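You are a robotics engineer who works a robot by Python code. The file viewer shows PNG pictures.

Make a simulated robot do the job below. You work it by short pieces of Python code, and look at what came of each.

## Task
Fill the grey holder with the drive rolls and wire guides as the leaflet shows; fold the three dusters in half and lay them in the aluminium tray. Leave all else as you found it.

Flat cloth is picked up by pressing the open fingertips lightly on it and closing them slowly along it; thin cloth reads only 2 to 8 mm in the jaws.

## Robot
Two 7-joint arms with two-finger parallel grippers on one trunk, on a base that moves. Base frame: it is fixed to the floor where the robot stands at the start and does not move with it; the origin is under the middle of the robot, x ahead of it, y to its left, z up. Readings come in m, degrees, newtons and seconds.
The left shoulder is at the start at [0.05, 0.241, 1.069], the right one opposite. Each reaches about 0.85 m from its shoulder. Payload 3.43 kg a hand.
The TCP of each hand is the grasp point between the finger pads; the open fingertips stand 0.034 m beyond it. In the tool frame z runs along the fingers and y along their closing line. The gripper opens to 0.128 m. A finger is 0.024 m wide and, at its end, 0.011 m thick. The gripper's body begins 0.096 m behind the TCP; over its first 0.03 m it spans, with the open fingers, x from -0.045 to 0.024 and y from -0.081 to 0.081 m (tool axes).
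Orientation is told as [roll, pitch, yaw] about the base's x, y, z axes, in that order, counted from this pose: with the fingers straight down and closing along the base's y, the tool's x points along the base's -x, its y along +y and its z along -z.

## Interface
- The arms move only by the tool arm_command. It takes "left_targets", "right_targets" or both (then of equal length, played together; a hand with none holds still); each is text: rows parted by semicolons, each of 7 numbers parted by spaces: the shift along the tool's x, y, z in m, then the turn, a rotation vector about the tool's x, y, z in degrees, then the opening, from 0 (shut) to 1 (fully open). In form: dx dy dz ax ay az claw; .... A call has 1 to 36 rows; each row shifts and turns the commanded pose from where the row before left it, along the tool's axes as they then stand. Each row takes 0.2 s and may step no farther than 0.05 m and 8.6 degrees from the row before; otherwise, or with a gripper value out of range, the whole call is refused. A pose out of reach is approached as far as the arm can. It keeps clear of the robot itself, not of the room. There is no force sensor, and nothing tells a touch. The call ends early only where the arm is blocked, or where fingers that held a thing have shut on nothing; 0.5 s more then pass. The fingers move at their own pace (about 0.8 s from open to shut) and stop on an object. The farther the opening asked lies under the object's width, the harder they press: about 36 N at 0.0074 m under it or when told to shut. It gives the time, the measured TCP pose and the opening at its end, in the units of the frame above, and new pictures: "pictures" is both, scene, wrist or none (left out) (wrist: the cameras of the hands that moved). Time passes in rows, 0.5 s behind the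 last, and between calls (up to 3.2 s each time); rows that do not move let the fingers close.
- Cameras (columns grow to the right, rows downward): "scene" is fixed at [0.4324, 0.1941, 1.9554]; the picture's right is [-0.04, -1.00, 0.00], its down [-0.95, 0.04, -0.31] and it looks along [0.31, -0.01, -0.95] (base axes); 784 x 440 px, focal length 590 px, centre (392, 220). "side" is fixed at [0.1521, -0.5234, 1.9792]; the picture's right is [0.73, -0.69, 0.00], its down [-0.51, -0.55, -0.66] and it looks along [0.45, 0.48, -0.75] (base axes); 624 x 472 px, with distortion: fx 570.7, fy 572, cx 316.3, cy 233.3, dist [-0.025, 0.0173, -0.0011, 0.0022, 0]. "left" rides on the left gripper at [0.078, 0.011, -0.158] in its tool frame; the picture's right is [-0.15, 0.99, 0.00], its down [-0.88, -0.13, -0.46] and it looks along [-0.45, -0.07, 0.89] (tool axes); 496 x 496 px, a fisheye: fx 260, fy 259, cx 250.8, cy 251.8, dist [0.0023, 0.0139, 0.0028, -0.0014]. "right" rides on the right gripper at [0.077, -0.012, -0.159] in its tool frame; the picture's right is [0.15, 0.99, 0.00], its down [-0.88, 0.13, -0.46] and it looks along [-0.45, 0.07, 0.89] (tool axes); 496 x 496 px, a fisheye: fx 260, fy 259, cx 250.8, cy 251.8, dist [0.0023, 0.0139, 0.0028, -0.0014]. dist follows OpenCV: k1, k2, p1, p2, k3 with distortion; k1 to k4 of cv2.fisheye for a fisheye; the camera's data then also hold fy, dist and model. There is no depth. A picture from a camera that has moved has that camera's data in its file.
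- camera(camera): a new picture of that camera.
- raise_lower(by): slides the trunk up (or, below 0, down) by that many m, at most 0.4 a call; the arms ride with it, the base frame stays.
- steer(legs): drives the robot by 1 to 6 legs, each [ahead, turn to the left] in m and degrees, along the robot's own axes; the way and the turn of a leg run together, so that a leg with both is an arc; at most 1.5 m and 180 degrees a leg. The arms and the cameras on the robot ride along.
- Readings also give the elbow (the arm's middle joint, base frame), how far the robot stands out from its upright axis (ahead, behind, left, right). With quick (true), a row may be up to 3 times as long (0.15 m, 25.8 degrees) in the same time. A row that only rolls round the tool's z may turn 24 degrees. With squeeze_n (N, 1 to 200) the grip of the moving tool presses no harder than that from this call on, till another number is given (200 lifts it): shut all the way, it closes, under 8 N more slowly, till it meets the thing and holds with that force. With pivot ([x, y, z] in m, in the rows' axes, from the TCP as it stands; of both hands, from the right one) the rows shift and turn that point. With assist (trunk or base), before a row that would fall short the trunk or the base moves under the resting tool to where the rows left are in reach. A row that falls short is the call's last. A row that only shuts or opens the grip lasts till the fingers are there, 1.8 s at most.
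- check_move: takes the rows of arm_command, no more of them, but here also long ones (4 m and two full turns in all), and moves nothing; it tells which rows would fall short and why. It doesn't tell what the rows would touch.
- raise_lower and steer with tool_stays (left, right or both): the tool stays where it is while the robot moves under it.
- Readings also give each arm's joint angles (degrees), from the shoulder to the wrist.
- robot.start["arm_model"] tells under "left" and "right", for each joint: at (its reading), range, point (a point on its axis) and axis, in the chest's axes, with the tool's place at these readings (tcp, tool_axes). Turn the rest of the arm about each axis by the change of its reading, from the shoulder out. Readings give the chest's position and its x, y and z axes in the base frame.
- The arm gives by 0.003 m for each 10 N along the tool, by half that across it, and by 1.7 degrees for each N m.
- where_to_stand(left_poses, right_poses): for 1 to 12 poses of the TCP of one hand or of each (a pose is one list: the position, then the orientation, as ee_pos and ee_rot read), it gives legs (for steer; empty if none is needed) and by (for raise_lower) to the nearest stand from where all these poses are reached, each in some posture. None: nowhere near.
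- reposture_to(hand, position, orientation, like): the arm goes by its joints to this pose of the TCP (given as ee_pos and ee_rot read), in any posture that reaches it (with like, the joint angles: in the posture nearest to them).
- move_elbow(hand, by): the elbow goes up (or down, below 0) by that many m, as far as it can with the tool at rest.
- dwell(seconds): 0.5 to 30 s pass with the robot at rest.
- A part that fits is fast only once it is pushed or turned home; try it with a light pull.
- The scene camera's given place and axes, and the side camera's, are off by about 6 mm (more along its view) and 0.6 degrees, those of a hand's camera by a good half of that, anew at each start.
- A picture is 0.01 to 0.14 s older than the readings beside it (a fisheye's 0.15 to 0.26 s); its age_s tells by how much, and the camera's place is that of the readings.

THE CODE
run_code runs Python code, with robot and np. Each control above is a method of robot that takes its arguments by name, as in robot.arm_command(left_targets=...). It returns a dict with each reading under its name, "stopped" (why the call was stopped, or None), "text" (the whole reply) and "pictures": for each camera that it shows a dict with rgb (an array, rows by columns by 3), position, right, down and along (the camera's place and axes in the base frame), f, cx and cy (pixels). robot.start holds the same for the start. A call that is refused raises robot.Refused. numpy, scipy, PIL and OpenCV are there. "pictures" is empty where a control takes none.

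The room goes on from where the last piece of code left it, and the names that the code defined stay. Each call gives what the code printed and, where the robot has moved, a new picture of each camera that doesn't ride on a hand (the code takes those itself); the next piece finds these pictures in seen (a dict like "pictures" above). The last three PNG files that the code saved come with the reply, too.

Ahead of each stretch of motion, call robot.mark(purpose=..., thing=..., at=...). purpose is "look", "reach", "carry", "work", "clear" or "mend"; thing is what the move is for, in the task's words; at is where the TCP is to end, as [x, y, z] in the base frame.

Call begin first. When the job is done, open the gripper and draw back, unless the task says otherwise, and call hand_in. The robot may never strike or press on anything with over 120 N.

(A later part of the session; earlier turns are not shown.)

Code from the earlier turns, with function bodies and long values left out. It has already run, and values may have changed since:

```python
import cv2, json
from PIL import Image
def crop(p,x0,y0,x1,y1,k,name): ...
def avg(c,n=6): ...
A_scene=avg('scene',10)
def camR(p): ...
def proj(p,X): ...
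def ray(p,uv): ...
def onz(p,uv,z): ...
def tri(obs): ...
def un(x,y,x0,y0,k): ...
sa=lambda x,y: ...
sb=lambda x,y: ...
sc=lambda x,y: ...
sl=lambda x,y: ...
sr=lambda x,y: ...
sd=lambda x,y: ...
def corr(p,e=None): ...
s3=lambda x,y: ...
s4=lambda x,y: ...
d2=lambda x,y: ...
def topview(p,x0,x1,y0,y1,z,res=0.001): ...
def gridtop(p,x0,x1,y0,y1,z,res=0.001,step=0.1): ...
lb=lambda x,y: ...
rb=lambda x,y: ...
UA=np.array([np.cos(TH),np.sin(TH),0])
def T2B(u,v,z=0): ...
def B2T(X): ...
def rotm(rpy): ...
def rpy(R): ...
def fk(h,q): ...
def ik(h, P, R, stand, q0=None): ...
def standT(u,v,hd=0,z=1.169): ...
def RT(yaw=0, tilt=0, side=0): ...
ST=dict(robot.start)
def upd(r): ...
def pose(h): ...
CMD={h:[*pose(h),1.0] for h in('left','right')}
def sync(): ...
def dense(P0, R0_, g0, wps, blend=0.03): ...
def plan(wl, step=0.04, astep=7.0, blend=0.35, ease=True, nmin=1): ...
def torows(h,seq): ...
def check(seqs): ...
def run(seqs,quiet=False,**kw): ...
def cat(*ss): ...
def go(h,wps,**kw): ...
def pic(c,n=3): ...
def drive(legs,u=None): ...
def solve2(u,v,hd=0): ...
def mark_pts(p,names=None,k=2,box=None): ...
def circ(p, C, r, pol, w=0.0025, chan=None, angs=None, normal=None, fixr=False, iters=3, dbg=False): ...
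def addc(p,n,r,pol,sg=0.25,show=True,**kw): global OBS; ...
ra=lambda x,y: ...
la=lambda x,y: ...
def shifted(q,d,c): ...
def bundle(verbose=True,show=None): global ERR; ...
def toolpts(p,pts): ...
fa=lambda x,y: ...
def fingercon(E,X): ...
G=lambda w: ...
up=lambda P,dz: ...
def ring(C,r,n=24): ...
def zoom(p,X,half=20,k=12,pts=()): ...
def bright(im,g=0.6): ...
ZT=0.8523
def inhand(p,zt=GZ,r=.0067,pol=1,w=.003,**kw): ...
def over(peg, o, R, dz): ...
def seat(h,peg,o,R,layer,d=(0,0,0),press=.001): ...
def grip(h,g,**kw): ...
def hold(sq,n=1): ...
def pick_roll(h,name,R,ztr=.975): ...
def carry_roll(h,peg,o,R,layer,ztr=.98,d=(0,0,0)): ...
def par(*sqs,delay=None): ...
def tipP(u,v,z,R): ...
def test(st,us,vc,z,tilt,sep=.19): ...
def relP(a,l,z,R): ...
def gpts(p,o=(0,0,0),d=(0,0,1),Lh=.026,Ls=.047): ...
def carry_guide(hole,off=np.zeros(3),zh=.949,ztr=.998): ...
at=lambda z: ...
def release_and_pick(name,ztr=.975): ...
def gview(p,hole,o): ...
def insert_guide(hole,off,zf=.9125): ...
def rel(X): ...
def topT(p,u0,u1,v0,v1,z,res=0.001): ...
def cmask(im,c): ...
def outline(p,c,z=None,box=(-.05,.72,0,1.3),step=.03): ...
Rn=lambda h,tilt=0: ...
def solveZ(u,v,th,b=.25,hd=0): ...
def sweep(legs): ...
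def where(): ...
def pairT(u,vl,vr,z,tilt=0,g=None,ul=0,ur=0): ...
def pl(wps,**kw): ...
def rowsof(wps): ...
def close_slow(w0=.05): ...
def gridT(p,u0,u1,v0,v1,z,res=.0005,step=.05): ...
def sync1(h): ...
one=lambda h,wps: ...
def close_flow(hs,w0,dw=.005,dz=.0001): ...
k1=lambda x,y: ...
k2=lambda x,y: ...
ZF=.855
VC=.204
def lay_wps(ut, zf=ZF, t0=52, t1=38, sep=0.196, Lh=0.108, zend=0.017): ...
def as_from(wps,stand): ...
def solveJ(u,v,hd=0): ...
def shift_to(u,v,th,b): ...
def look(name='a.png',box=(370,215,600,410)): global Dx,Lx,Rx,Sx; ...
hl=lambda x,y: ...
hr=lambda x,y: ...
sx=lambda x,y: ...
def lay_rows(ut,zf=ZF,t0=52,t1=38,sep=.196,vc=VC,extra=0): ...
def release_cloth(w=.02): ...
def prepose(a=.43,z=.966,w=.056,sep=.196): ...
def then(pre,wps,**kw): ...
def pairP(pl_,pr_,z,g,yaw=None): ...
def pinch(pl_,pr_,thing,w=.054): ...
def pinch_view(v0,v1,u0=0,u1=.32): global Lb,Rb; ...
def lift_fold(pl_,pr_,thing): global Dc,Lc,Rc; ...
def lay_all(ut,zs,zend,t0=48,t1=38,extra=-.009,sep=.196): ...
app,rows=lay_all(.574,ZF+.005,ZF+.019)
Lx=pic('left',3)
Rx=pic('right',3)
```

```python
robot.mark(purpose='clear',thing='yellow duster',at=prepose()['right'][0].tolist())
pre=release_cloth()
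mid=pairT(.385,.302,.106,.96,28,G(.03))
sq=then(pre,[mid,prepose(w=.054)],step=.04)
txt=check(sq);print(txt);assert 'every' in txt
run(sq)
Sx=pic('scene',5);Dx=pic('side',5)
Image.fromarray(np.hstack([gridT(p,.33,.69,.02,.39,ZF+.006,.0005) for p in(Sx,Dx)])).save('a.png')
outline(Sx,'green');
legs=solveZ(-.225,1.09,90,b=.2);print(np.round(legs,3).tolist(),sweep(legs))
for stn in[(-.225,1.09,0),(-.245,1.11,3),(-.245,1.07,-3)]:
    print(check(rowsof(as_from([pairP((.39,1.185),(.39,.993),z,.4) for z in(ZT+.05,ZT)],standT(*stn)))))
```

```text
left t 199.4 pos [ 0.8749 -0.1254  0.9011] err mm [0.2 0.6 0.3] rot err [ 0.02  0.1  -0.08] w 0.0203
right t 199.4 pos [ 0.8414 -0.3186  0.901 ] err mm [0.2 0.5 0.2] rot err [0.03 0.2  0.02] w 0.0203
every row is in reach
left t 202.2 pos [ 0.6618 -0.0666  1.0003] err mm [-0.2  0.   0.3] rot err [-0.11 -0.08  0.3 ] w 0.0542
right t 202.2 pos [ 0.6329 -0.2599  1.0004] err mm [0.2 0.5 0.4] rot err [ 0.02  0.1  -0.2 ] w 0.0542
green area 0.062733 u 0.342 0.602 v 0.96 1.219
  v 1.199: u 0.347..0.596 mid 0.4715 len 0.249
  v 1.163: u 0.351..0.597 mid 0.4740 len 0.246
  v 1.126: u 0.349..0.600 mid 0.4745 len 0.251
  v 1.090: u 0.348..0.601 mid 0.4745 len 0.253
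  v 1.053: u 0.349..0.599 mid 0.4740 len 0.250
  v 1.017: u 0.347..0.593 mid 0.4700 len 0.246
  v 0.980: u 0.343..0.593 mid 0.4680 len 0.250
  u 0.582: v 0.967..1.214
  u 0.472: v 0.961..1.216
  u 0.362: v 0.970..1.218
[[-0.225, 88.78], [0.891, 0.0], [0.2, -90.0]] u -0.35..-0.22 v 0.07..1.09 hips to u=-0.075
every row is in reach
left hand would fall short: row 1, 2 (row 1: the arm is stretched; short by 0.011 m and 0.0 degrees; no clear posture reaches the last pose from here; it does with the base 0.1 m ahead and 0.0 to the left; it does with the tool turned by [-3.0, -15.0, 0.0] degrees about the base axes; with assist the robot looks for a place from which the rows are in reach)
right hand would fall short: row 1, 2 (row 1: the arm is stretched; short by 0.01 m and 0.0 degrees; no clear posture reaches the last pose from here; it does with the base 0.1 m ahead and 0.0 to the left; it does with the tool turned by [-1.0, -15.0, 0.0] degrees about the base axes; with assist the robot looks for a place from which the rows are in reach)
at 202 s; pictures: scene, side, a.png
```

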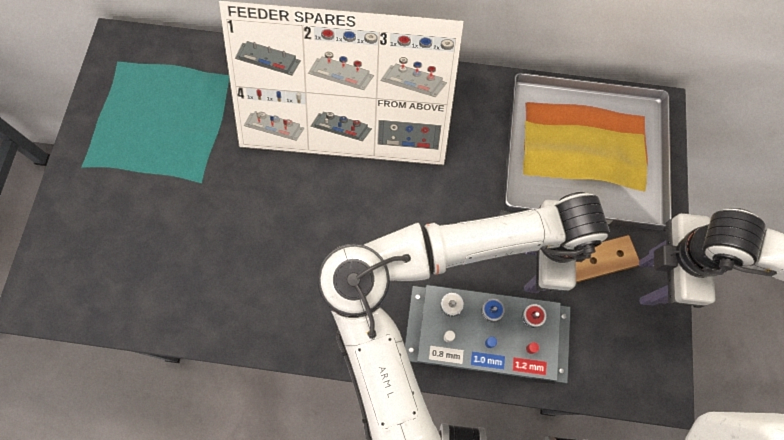

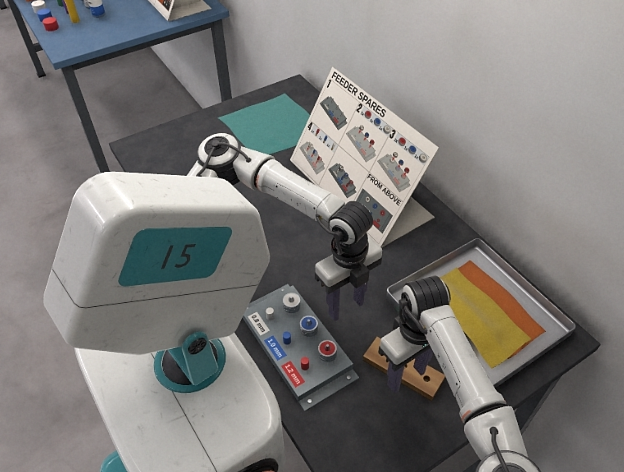

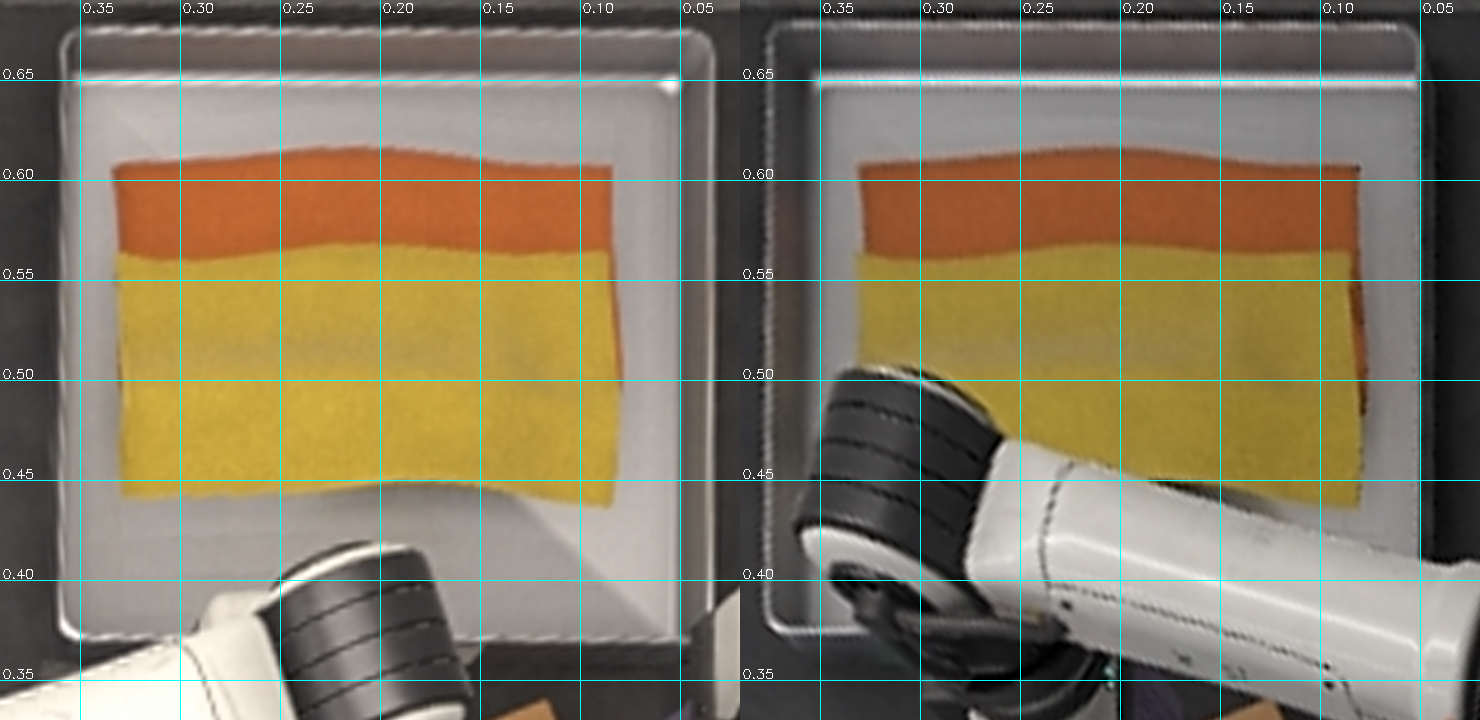

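```python
robot.mark(purpose='reach',thing='green duster',at=T2B(.22,.993,1.0).tolist())
shift_to(-.213,1.09,90,.22)
La=pic('left',3);Ra=pic('right',3)
Image.fromarray(np.hstack([gridT(p,.3,.64,.90,1.26,ZT+.001,.0006) for p in(La,Sx,Ra)])).save('b.png')
w=.046;g=G(w)
DL,DR=(.389,1.185),(.386,.993)
sq=cat(pl([pairP(DL,DR,ZT+.055,g),pairP(DL,DR,ZT+.016,g)],step=.035),rowsof([pairP(DL,DR,ZT+.008,g)]))
print(check(cat(sq,rowsof([pairP(DL,DR,ZT-.004,g)]))))
```

```text
[[-0.226, 88.78], [0.879, 0.0], [0.22, -90.0]] [[0.857, 0.0], [0.251, -91.22]] u -0.37..-0.21 v 0.19..1.09 hips to u=-0.087
None 214.8
base [-0.2238  1.096 ] 3.12 L [0.1991 1.217  1.0003] R [0.2109 1.021  0.9995] chest z 1.1687
every row is in reach
at 215 s; pictures: scene, side, b.png
```

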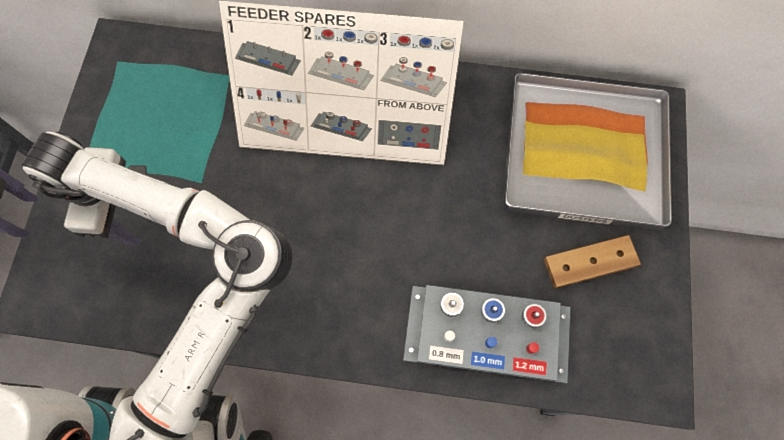

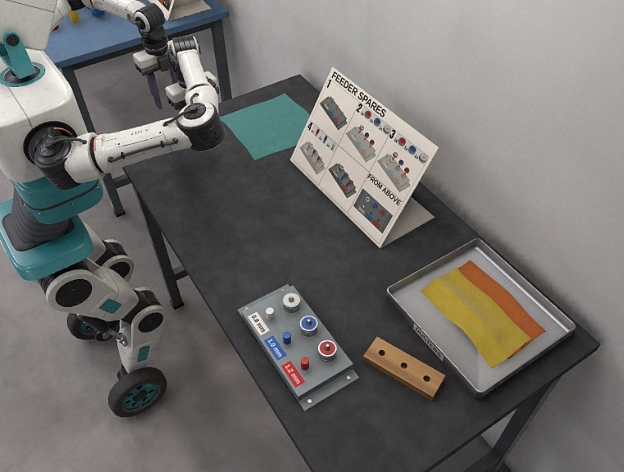

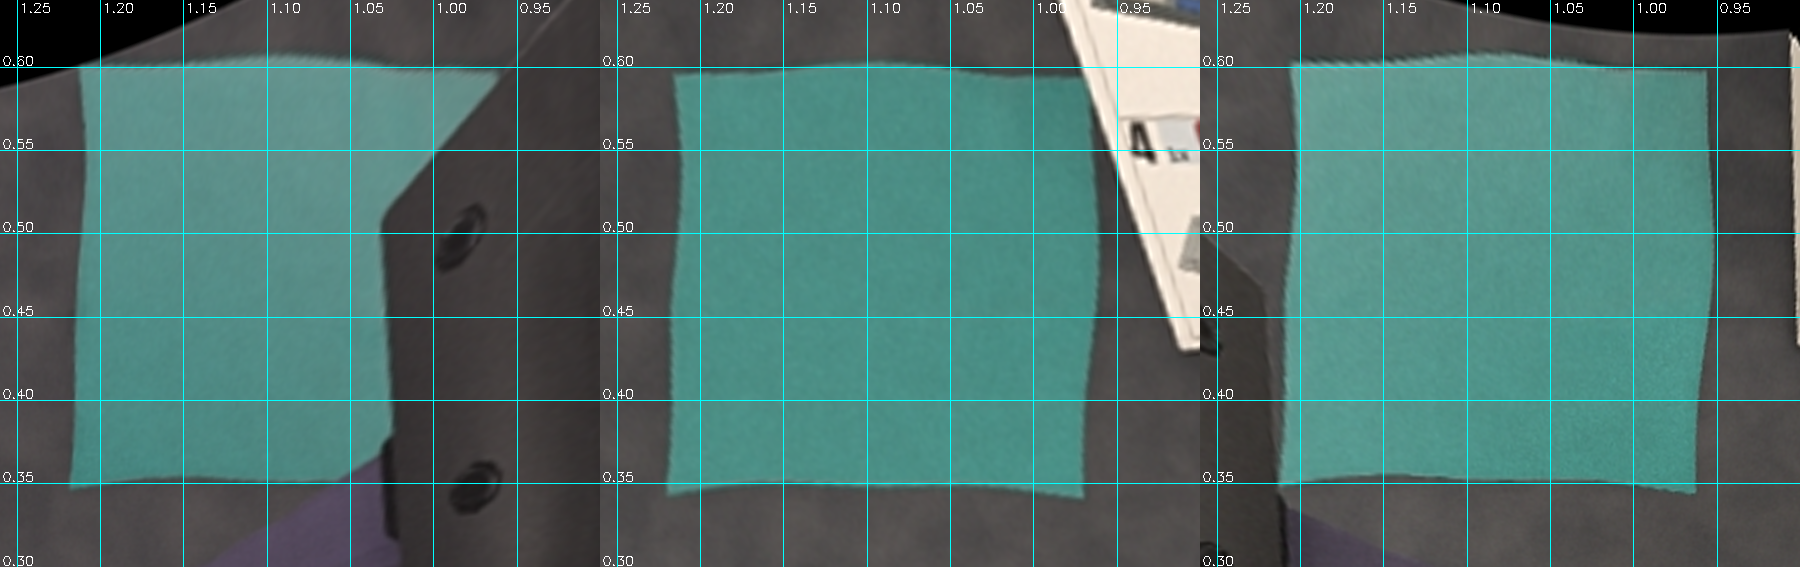

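```python
robot.mark(purpose='reach',thing='green duster',at=pairP(DL,DR,ZT,g)['right'][0].tolist())
run(sq);sync()
run(rowsof([pairP(DL,DR,ZT+dz,g) for dz in(.003,-.001,-.0035)]))
sh=lambda p,d:(p[0]-d,p[1])
ds=[.005,.014,.026,.04,.055,.07,.085,.099,.110,.117,.12]
robot.mark(purpose='work',thing='green duster',at=pairP(sh(DL,.12),sh(DR,.12),ZT,g)['right'][0].tolist())
run(rowsof([pairP(sh(DL,d),sh(DR,d),ZT-.0035,g) for d in ds]))
PL,PR=(.353,1.186),(.349,.991)
robot.mark(purpose='reach',thing='green duster',at=pairP(PL,PR,ZT,g)['right'][0].tolist())
pre=rowsof([pairP(sh(DL,.12),sh(DR,.12),ZT+dz,g) for dz in(.004,.016)])
run(hold(then(pre,[pairP(sh(PL,.04),sh(PR,.04),ZT+.03,G(.054)),pairP(PL,PR,ZT+.018,G(.054))],step=.03),2))
La=pic('left',3);Ra=pic('right',3);Sx=pic('scene',3)
Image.fromarray(np.hstack([gridT(p,.19,.52,.93,1.26,ZT+.001,.0006) for p in(La,Sx,Ra)])).save('b.png')
outline(La,'green');outline(Ra,'green');
```

```text
left t 217.4 pos [0.9774 0.7529 0.8939] err mm [-0.5  0.6 -0.4] rot err [0.22 0.06 0.02] w 0.0464
right t 217.4 pos [0.9416 0.5637 0.8944] err mm [-0.6  0.1  0.1] rot err [ 0.2  -0.04 -0.08] w 0.0464
left t 218.2 pos [0.9777 0.7521 0.8858] err mm [-0.2 -0.2  3. ] rot err [-0.29  0.06  0.02] w 0.0464
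right t 218.2 pos [0.9425 0.5638 0.8861] err mm [0.3 0.2 3.3] rot err [-0.31 -0.04 -0.08] w 0.0464
left t 220.8 pos [0.8623 0.7727 0.8859] err mm [ 2.6 -0.1  3.1] rot err [-0.45 -0.22  0.12] w 0.046
right t 220.8 pos [0.8269 0.5844 0.8862] err mm [2.9 0.3 3.4] rot err [-0.19 -0.47 -0.08] w 0.0456
left t 223.3 pos [0.943  0.7591 0.9048] err mm [ 0.4 -0.3  0.5] rot err [-0.33 -0.14 -0.2 ] w 0.0542
right t 223.3 pos [0.9053 0.5689 0.9044] err mm [-0.1  0.9  0.1] rot err [-0.29  0.06  0.2 ] w 0.0542
green area 0.025561999999999998 u 0.232 0.489 v 1.068 1.219
  v 1.199: u 0.235..0.482 mid 0.3585 len 0.247
  v 1.181: u 0.238..0.483 mid 0.3605 len 0.245
  v 1.162: u 0.239..0.484 mid 0.3615 len 0.245
  v 1.144: u 0.239..0.485 mid 0.3620 len 0.246
  v 1.125: u 0.238..0.487 mid 0.3625 len 0.249
  v 1.107: u 0.295..0.489 mid 0.3920 len 0.194
  v 1.088: u 0.287..0.488 mid 0.3875 len 0.201
  u 0.469: v 1.069..1.214
  u 0.361: v 1.071..1.215
  u 0.252: v 1.134..1.218
green area 0.023216999999999998 u 0.229 0.488 v 0.961 1.096
  v 1.076: u 0.286..0.487 mid 0.3865 len 0.201
  v 1.061: u 0.293..0.486 mid 0.3895 len 0.193
  v 1.045: u 0.237..0.484 mid 0.3605 len 0.247
  v 1.029: u 0.236..0.481 mid 0.3585 len 0.245
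  v 1.013: u 0.235..0.480 mid 0.3575 len 0.245
  v 0.997: u 0.233..0.480 mid 0.3565 len 0.247
  v 0.981: u 0.230..0.479 mid 0.3545 len 0.249
  u 0.468: v 0.966..1.092
  u 0.359: v 0.961..1.095
  u 0.249: v 0.971..1.040
at 223 s; pictures: scene, side, b.png
```

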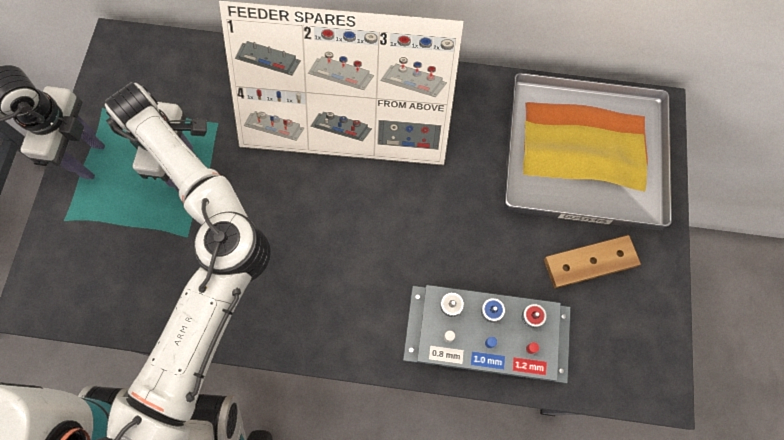

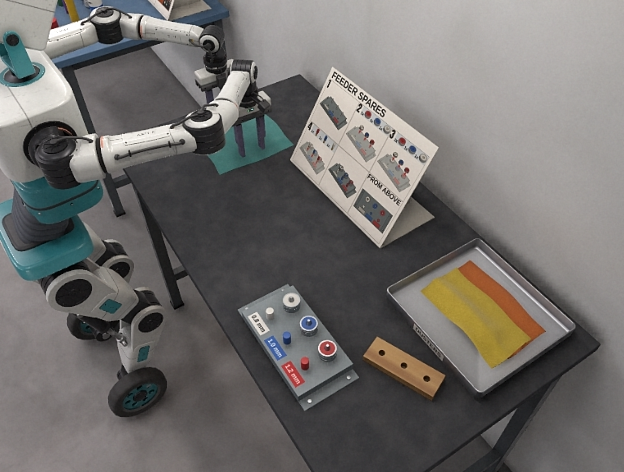

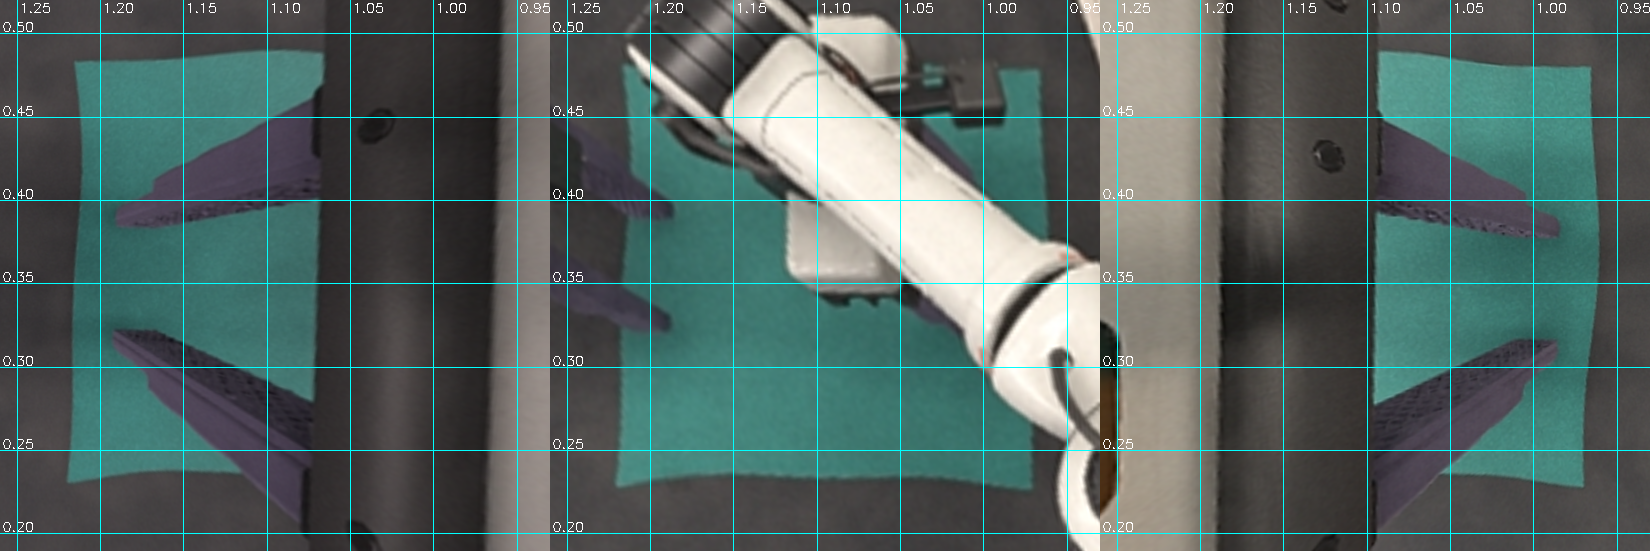

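```python
PL,PR=(.360,1.186),(.356,.991);w=.054;g=G(w)
sync()
robot.mark(purpose='reach',thing='green duster',at=pairP(PL,PR,ZT,g)['right'][0].tolist())
run(rowsof([pairP(PL,PR,ZT+dz,g) for dz in(.010,.004,-.001,-.004)]))
robot.mark(purpose='work',thing='green duster',at=CMD['right'][0].tolist())
close_flow(['left','right'],w)
pinch_view(.93,1.26,.2,.52)
```

```text
left t 224.3 pos [0.9493 0.7582 0.8856] err mm [-0.2 -0.   3.3] rot err [ 0.18 -0.14  0.29] w 0.0542
right t 224.3 pos [0.9127 0.5669 0.886 ] err mm [0.4 0.1 3.7] rot err [ 0.18 -0.14 -0.21] w 0.0542
left t 228.6 pos [0.9487 0.7578 0.8856] err mm [-0.8 -0.4  4.2] rot err [ 0.1  -0.02  0.4 ] w 0.0023
right t 228.6 pos [0.9124 0.5671 0.8859] err mm [0.1 0.3 4.5] rot err [ 0.08 -0.12 -0.3 ] w 0.0023
at 229 s; pictures: scene, side, a.png, b.png
```

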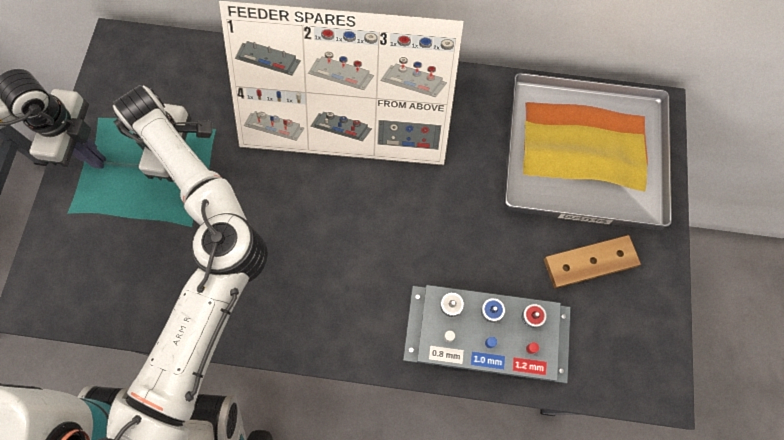

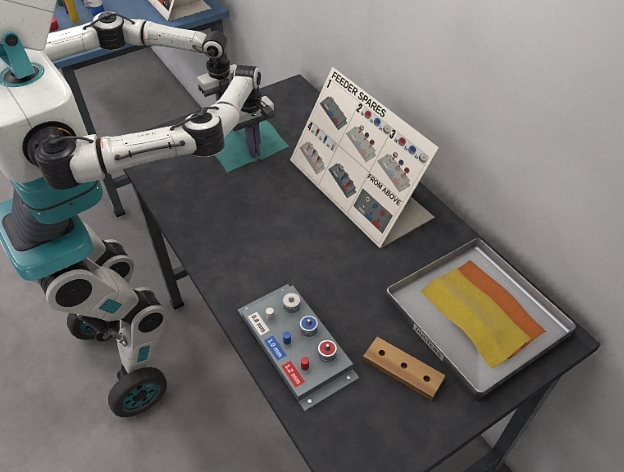

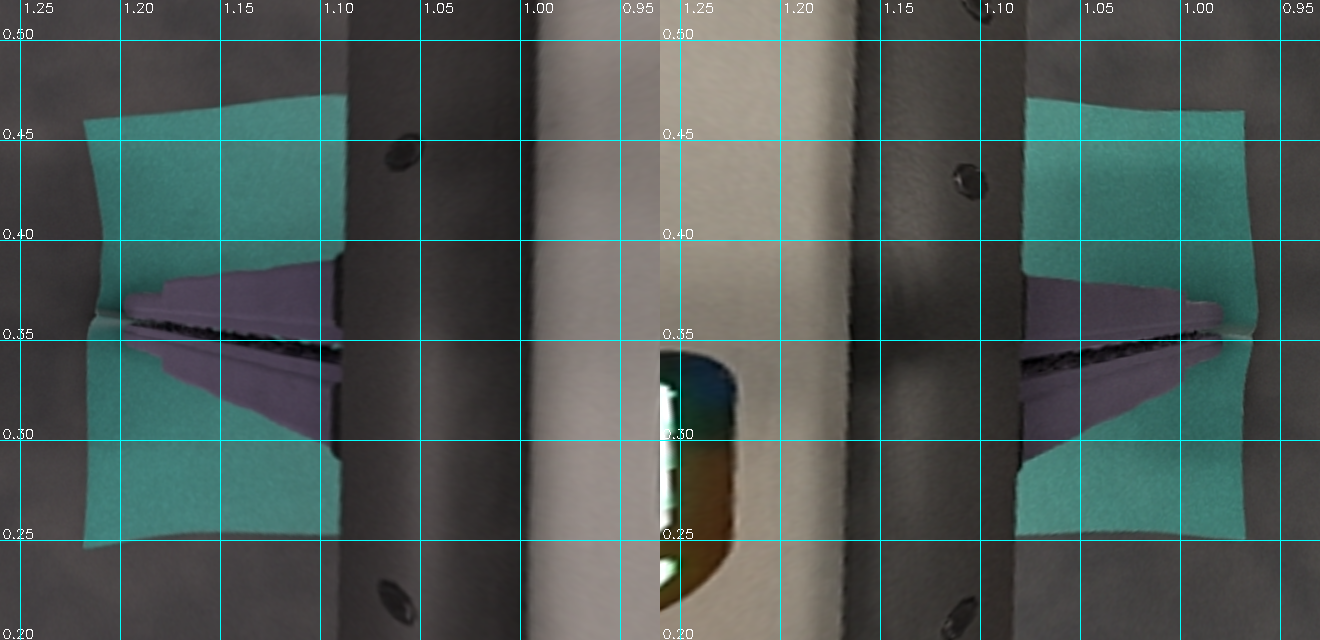

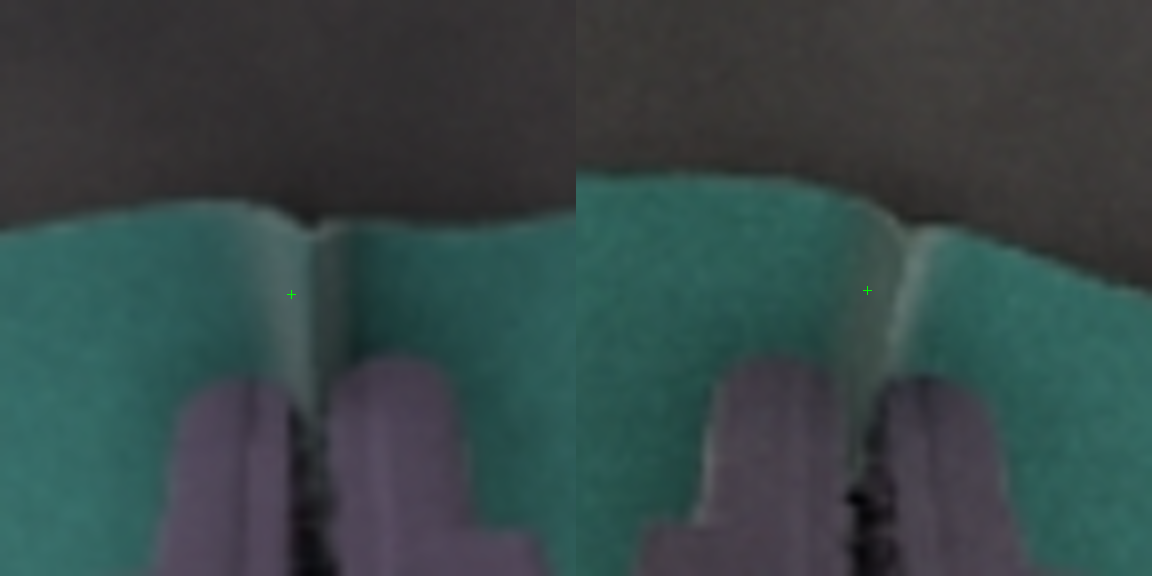

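```python
lift_fold(PL,PR,'green duster')
legs=solveZ(-.235,.22,-90,b=.22);print(np.round(legs,3).tolist(),sweep(legs))
```

```text
left t 232.2 pos [0.8074 0.8135 1.1064] err mm [ 0.2 -1.1  0.1] rot err [0.11 0.09 0.3 ] w 0.0023
right t 232.2 pos [0.7852 0.6203 1.1061] err mm [ 0.8 -0.6 -0.2] rot err [ 0.02  0.2  -0.2 ] w 0.0023
[[-0.233, -93.12], [0.879, 0.0], [0.22, 90.0]] u -0.38..-0.24 v 0.22..1.24 hips to u=-0.098
at 233 s; pictures: scene, side, a.png
```

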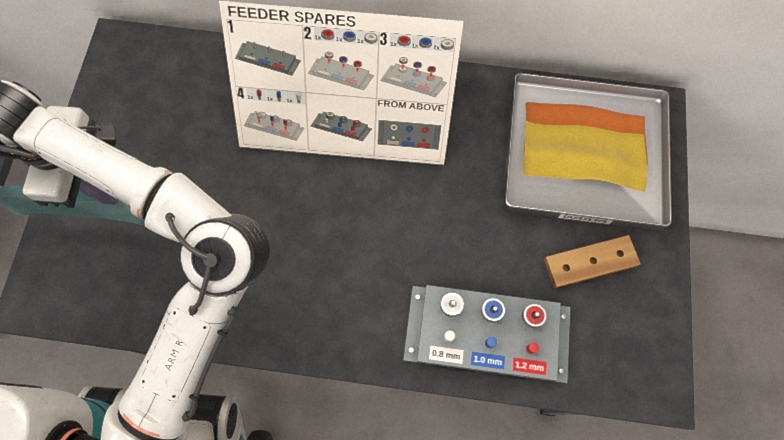

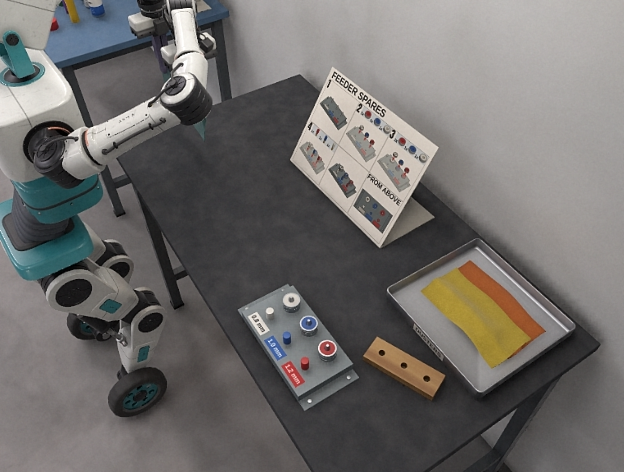

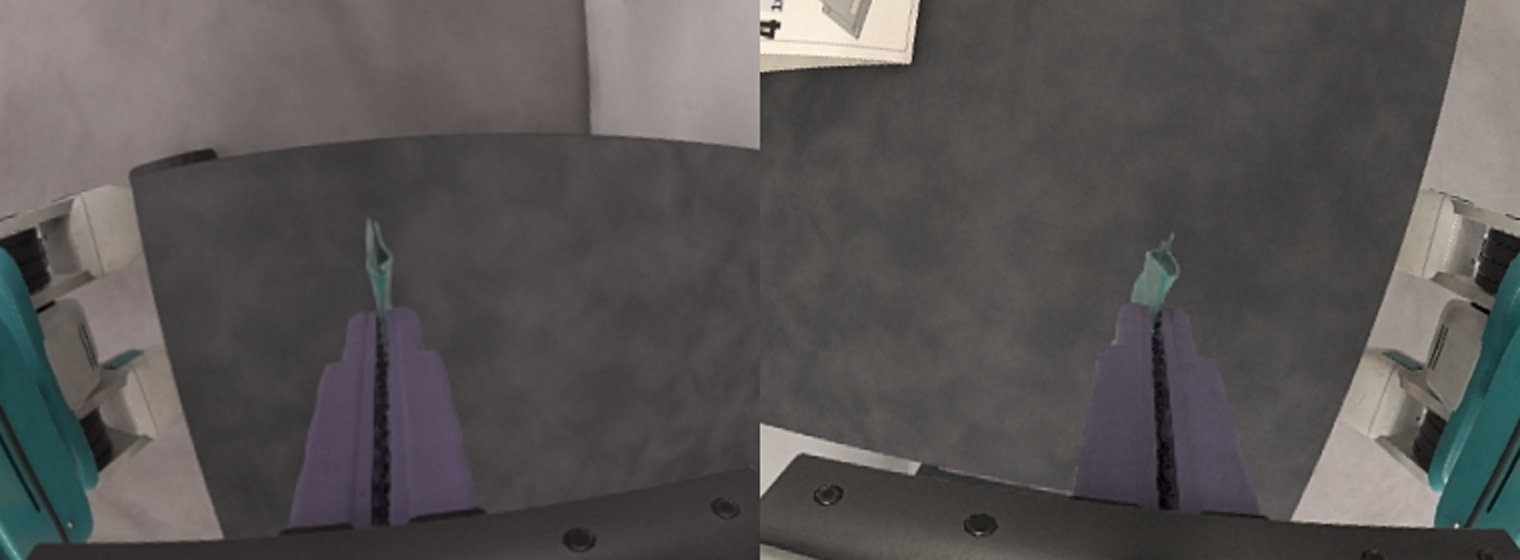

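```python
robot.mark(purpose='carry',thing='green duster',at=T2B(.21,.125,1.106).tolist())
shift_to(-.232,.215,-90,.22)
print(ST['left_gripper_width'],ST['right_gripper_width'])
app,rows=lay_all(.546,ZF+.012,ZF+.025,t0=44,t1=31,extra=.007,sep=.195)
print(check(cat(pl(app,step=.032),rowsof(rows))))
Lx=pic('left',3);Rx=pic('right',3)
Image.fromarray(cv2.resize(np.hstack([Lx['rgb'],Rx['rgb']]),None,fx=1.6,fy=1.6,interpolation=cv2.INTER_CUBIC)).save('a.png')
```

```text
[[-0.228, -93.12], [0.881, 0.0], [0.22, 90.0]] [[0.884, 0.0], [0.216, 89.48]] u -0.38..-0.23 v 0.21..1.11 hips to u=-0.095
None 246.5
base [-0.2203  0.2113] -0.6799999999999997 L [0.2246 0.2987 1.1061] R [0.2204 0.1049 1.1059] chest z 1.1694
0.0023 0.0023
every row is in reach
at 247 s; pictures: scene, side, a.png
```

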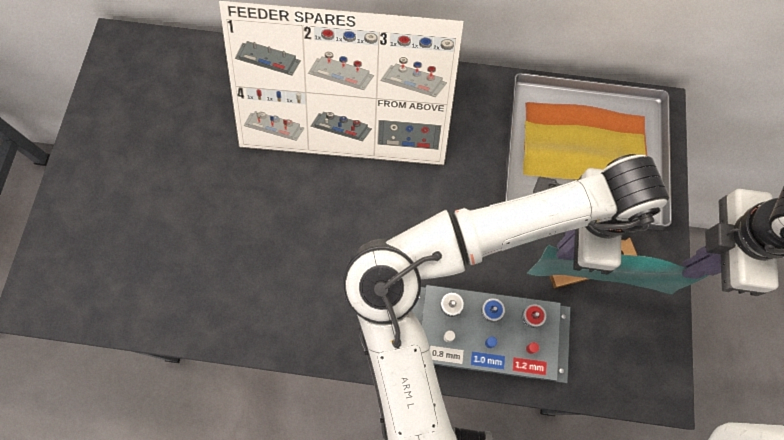

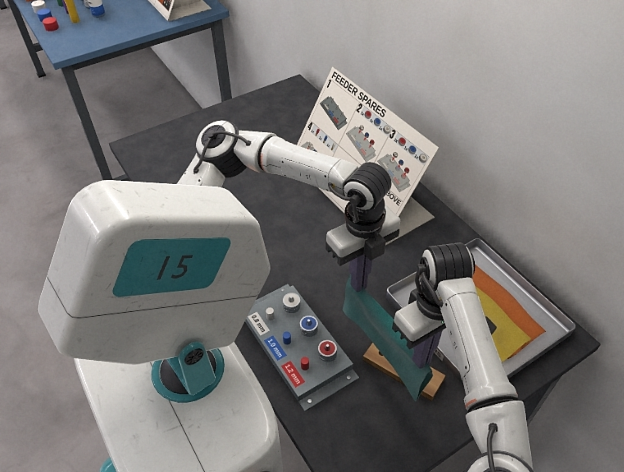

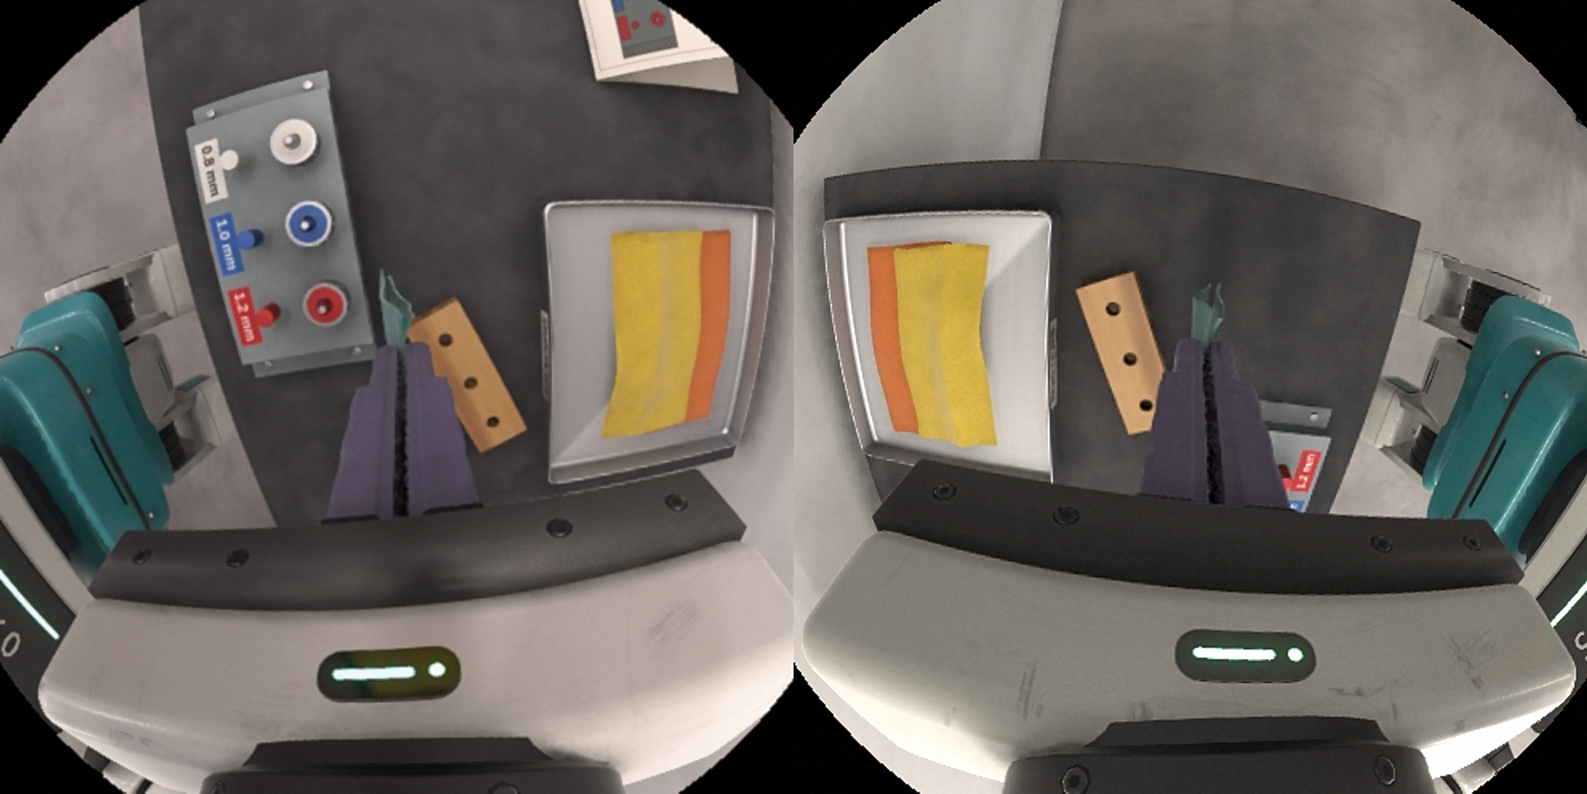

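```python
robot.mark(purpose='carry',thing='green duster',at=rows[-1]['right'][0].tolist())
run(hold(cat(hold(pl(app,step=.032),3),rowsof(rows)),2))
look()
```

```text
left t 252.7 pos [ 0.8501 -0.1219  0.9091] err mm [-0.3  0.4 -0. ] rot err [-0.03 -0.2  -0.18] w 0.0023
right t 252.7 pos [ 0.8163 -0.3148  0.9091] err mm [-0.8 -0.4 -0. ] rot err [-0.02 -0.1   0.22] w 0.0023
at 253 s; pictures: scene, side, a.png, b.png
```

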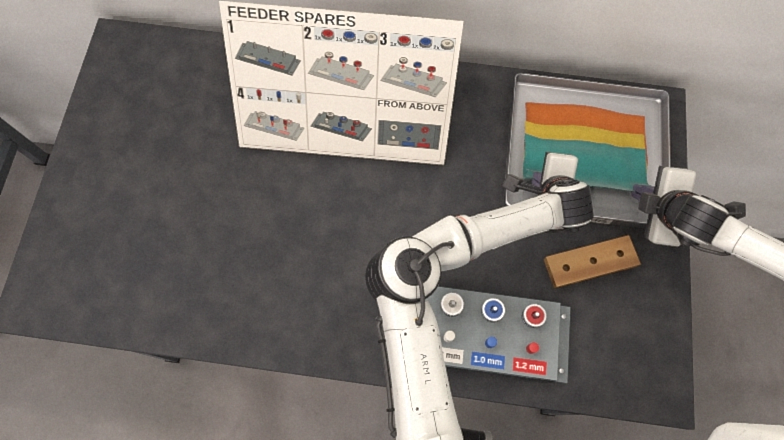

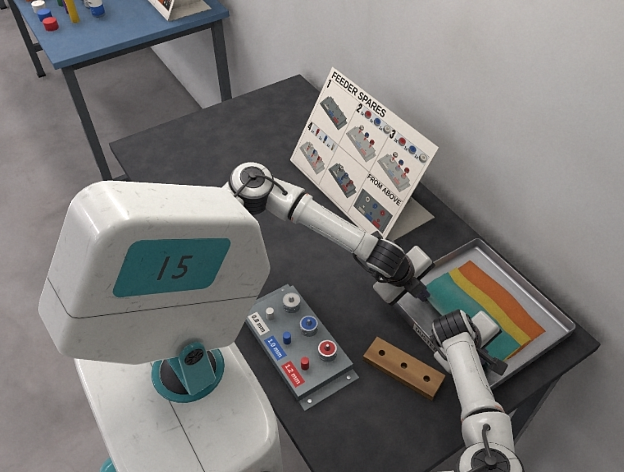

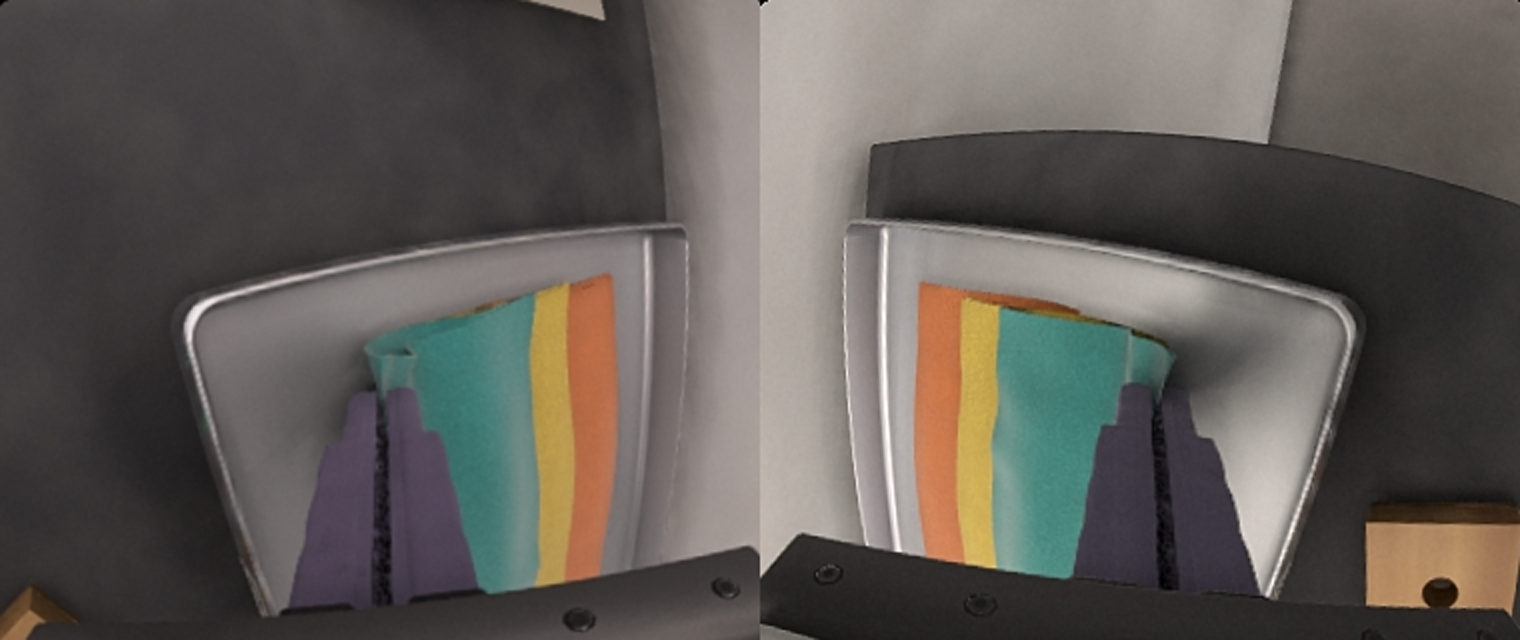

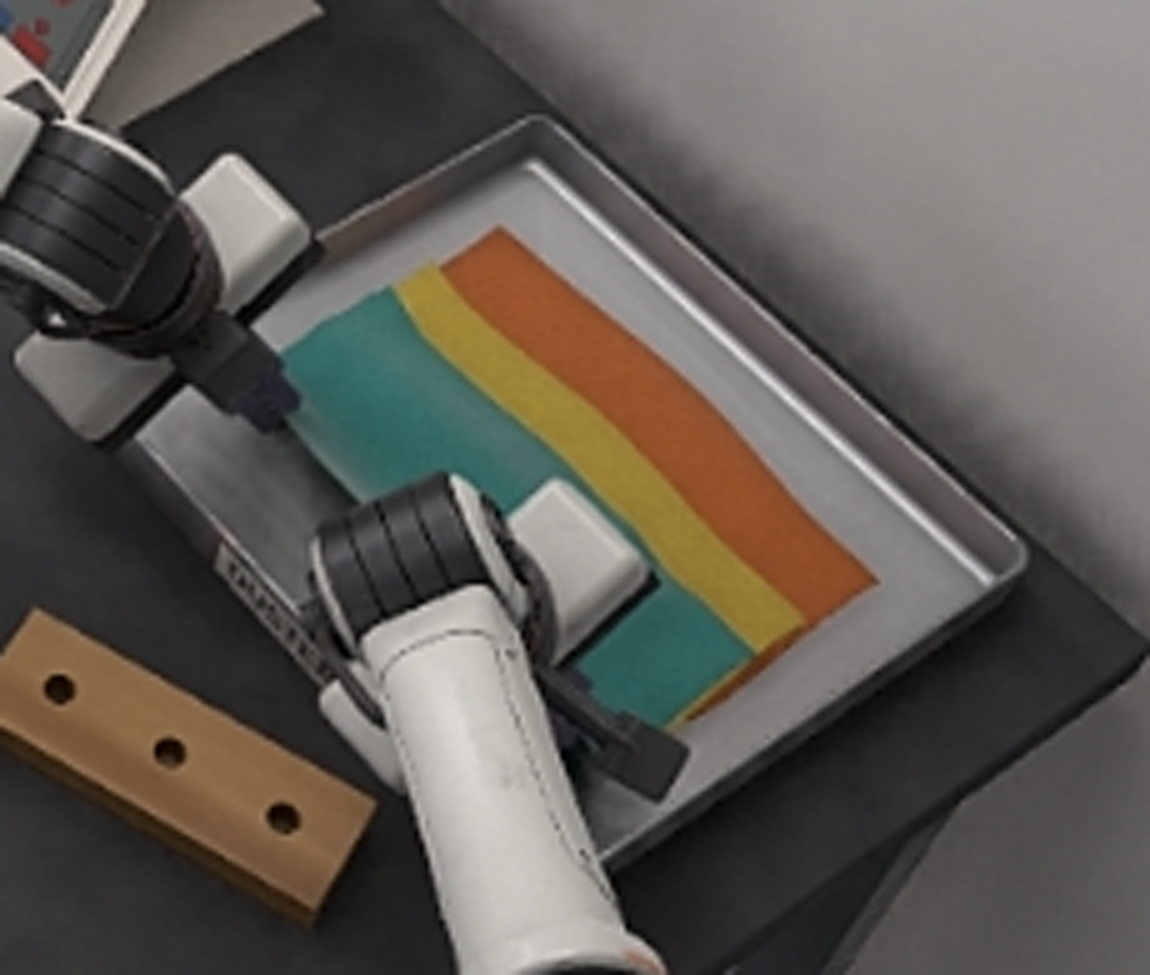

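```python
end=prepose(a=.43,z=1.02,w=.128,sep=.22)
robot.mark(purpose='clear',thing='green duster',at=end['right'][0].tolist())
pre=release_cloth()
mid=pairT(.365,.302,.106,.97,24,G(.04))
sq=hold(then(pre,[mid,end],step=.04),2)
txt=check(sq);print(txt);assert 'every' in txt
run(sq)
Sx=pic('scene',6);Dx=pic('side',6);Lx=pic('left',4);Rx=pic('right',4)
Image.fromarray(np.hstack([gridT(p,.33,.69,.02,.39,ZF+.012,.0006) for p in(Sx,Lx,Rx)])).save('a.png')
Image.fromarray(cv2.resize(np.hstack([Lx['rgb'][:340],Rx['rgb'][:340]]),None,fx=1.8,fy=1.8,interpolation=cv2.INTER_CUBIC)).save('b.png')
Image.fromarray(np.hstack([A_scene['rgb'],Sx['rgb']])).save('c.png')
outline(Sx,'green',ZF+.014);
```

```text
left t 253.5 pos [ 0.8502 -0.1217  0.9089] err mm [-0.2  0.6 -0.2] rot err [-0.03 -0.2  -0.18] w 0.0203
right t 253.5 pos [ 0.8164 -0.3151  0.909 ] err mm [-0.7 -0.7 -0.1] rot err [-0.02 -0.1   0.22] w 0.0203
every row is in reach
left t 256.9 pos [ 0.6545 -0.0734  1.054 ] err mm [0.1 0.1 0. ] rot err [0.21 0.06 0.1 ] w 0.1279
right t 256.9 pos [ 0.6143 -0.29    1.0544] err mm [-0.1 -0.2  0.4] rot err [-0.   0.  -0.1] w 0.1279
green area 0.02556 u 0.402 0.526 v 0.084 0.331
  v 0.311: u 0.404..0.523 mid 0.4635 len 0.119
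  v 0.277: u 0.405..0.521 mid 0.4630 len 0.116
  v 0.242: u 0.418..0.524 mid 0.4710 len 0.106
  v 0.208: u 0.429..0.526 mid 0.4775 len 0.097
  v 0.173: u 0.446..0.526 mid 0.4860 len 0.080
  v 0.139: u 0.443..0.521 mid 0.4820 len 0.078
  v 0.104: u 0.402..0.523 mid 0.4625 len 0.121
  u 0.506: v 0.089..0.330
  u 0.464: v 0.087..0.331
  u 0.422: v 0.085..0.331
at 257 s; pictures: scene, side, a.png, b.png, c.png
```

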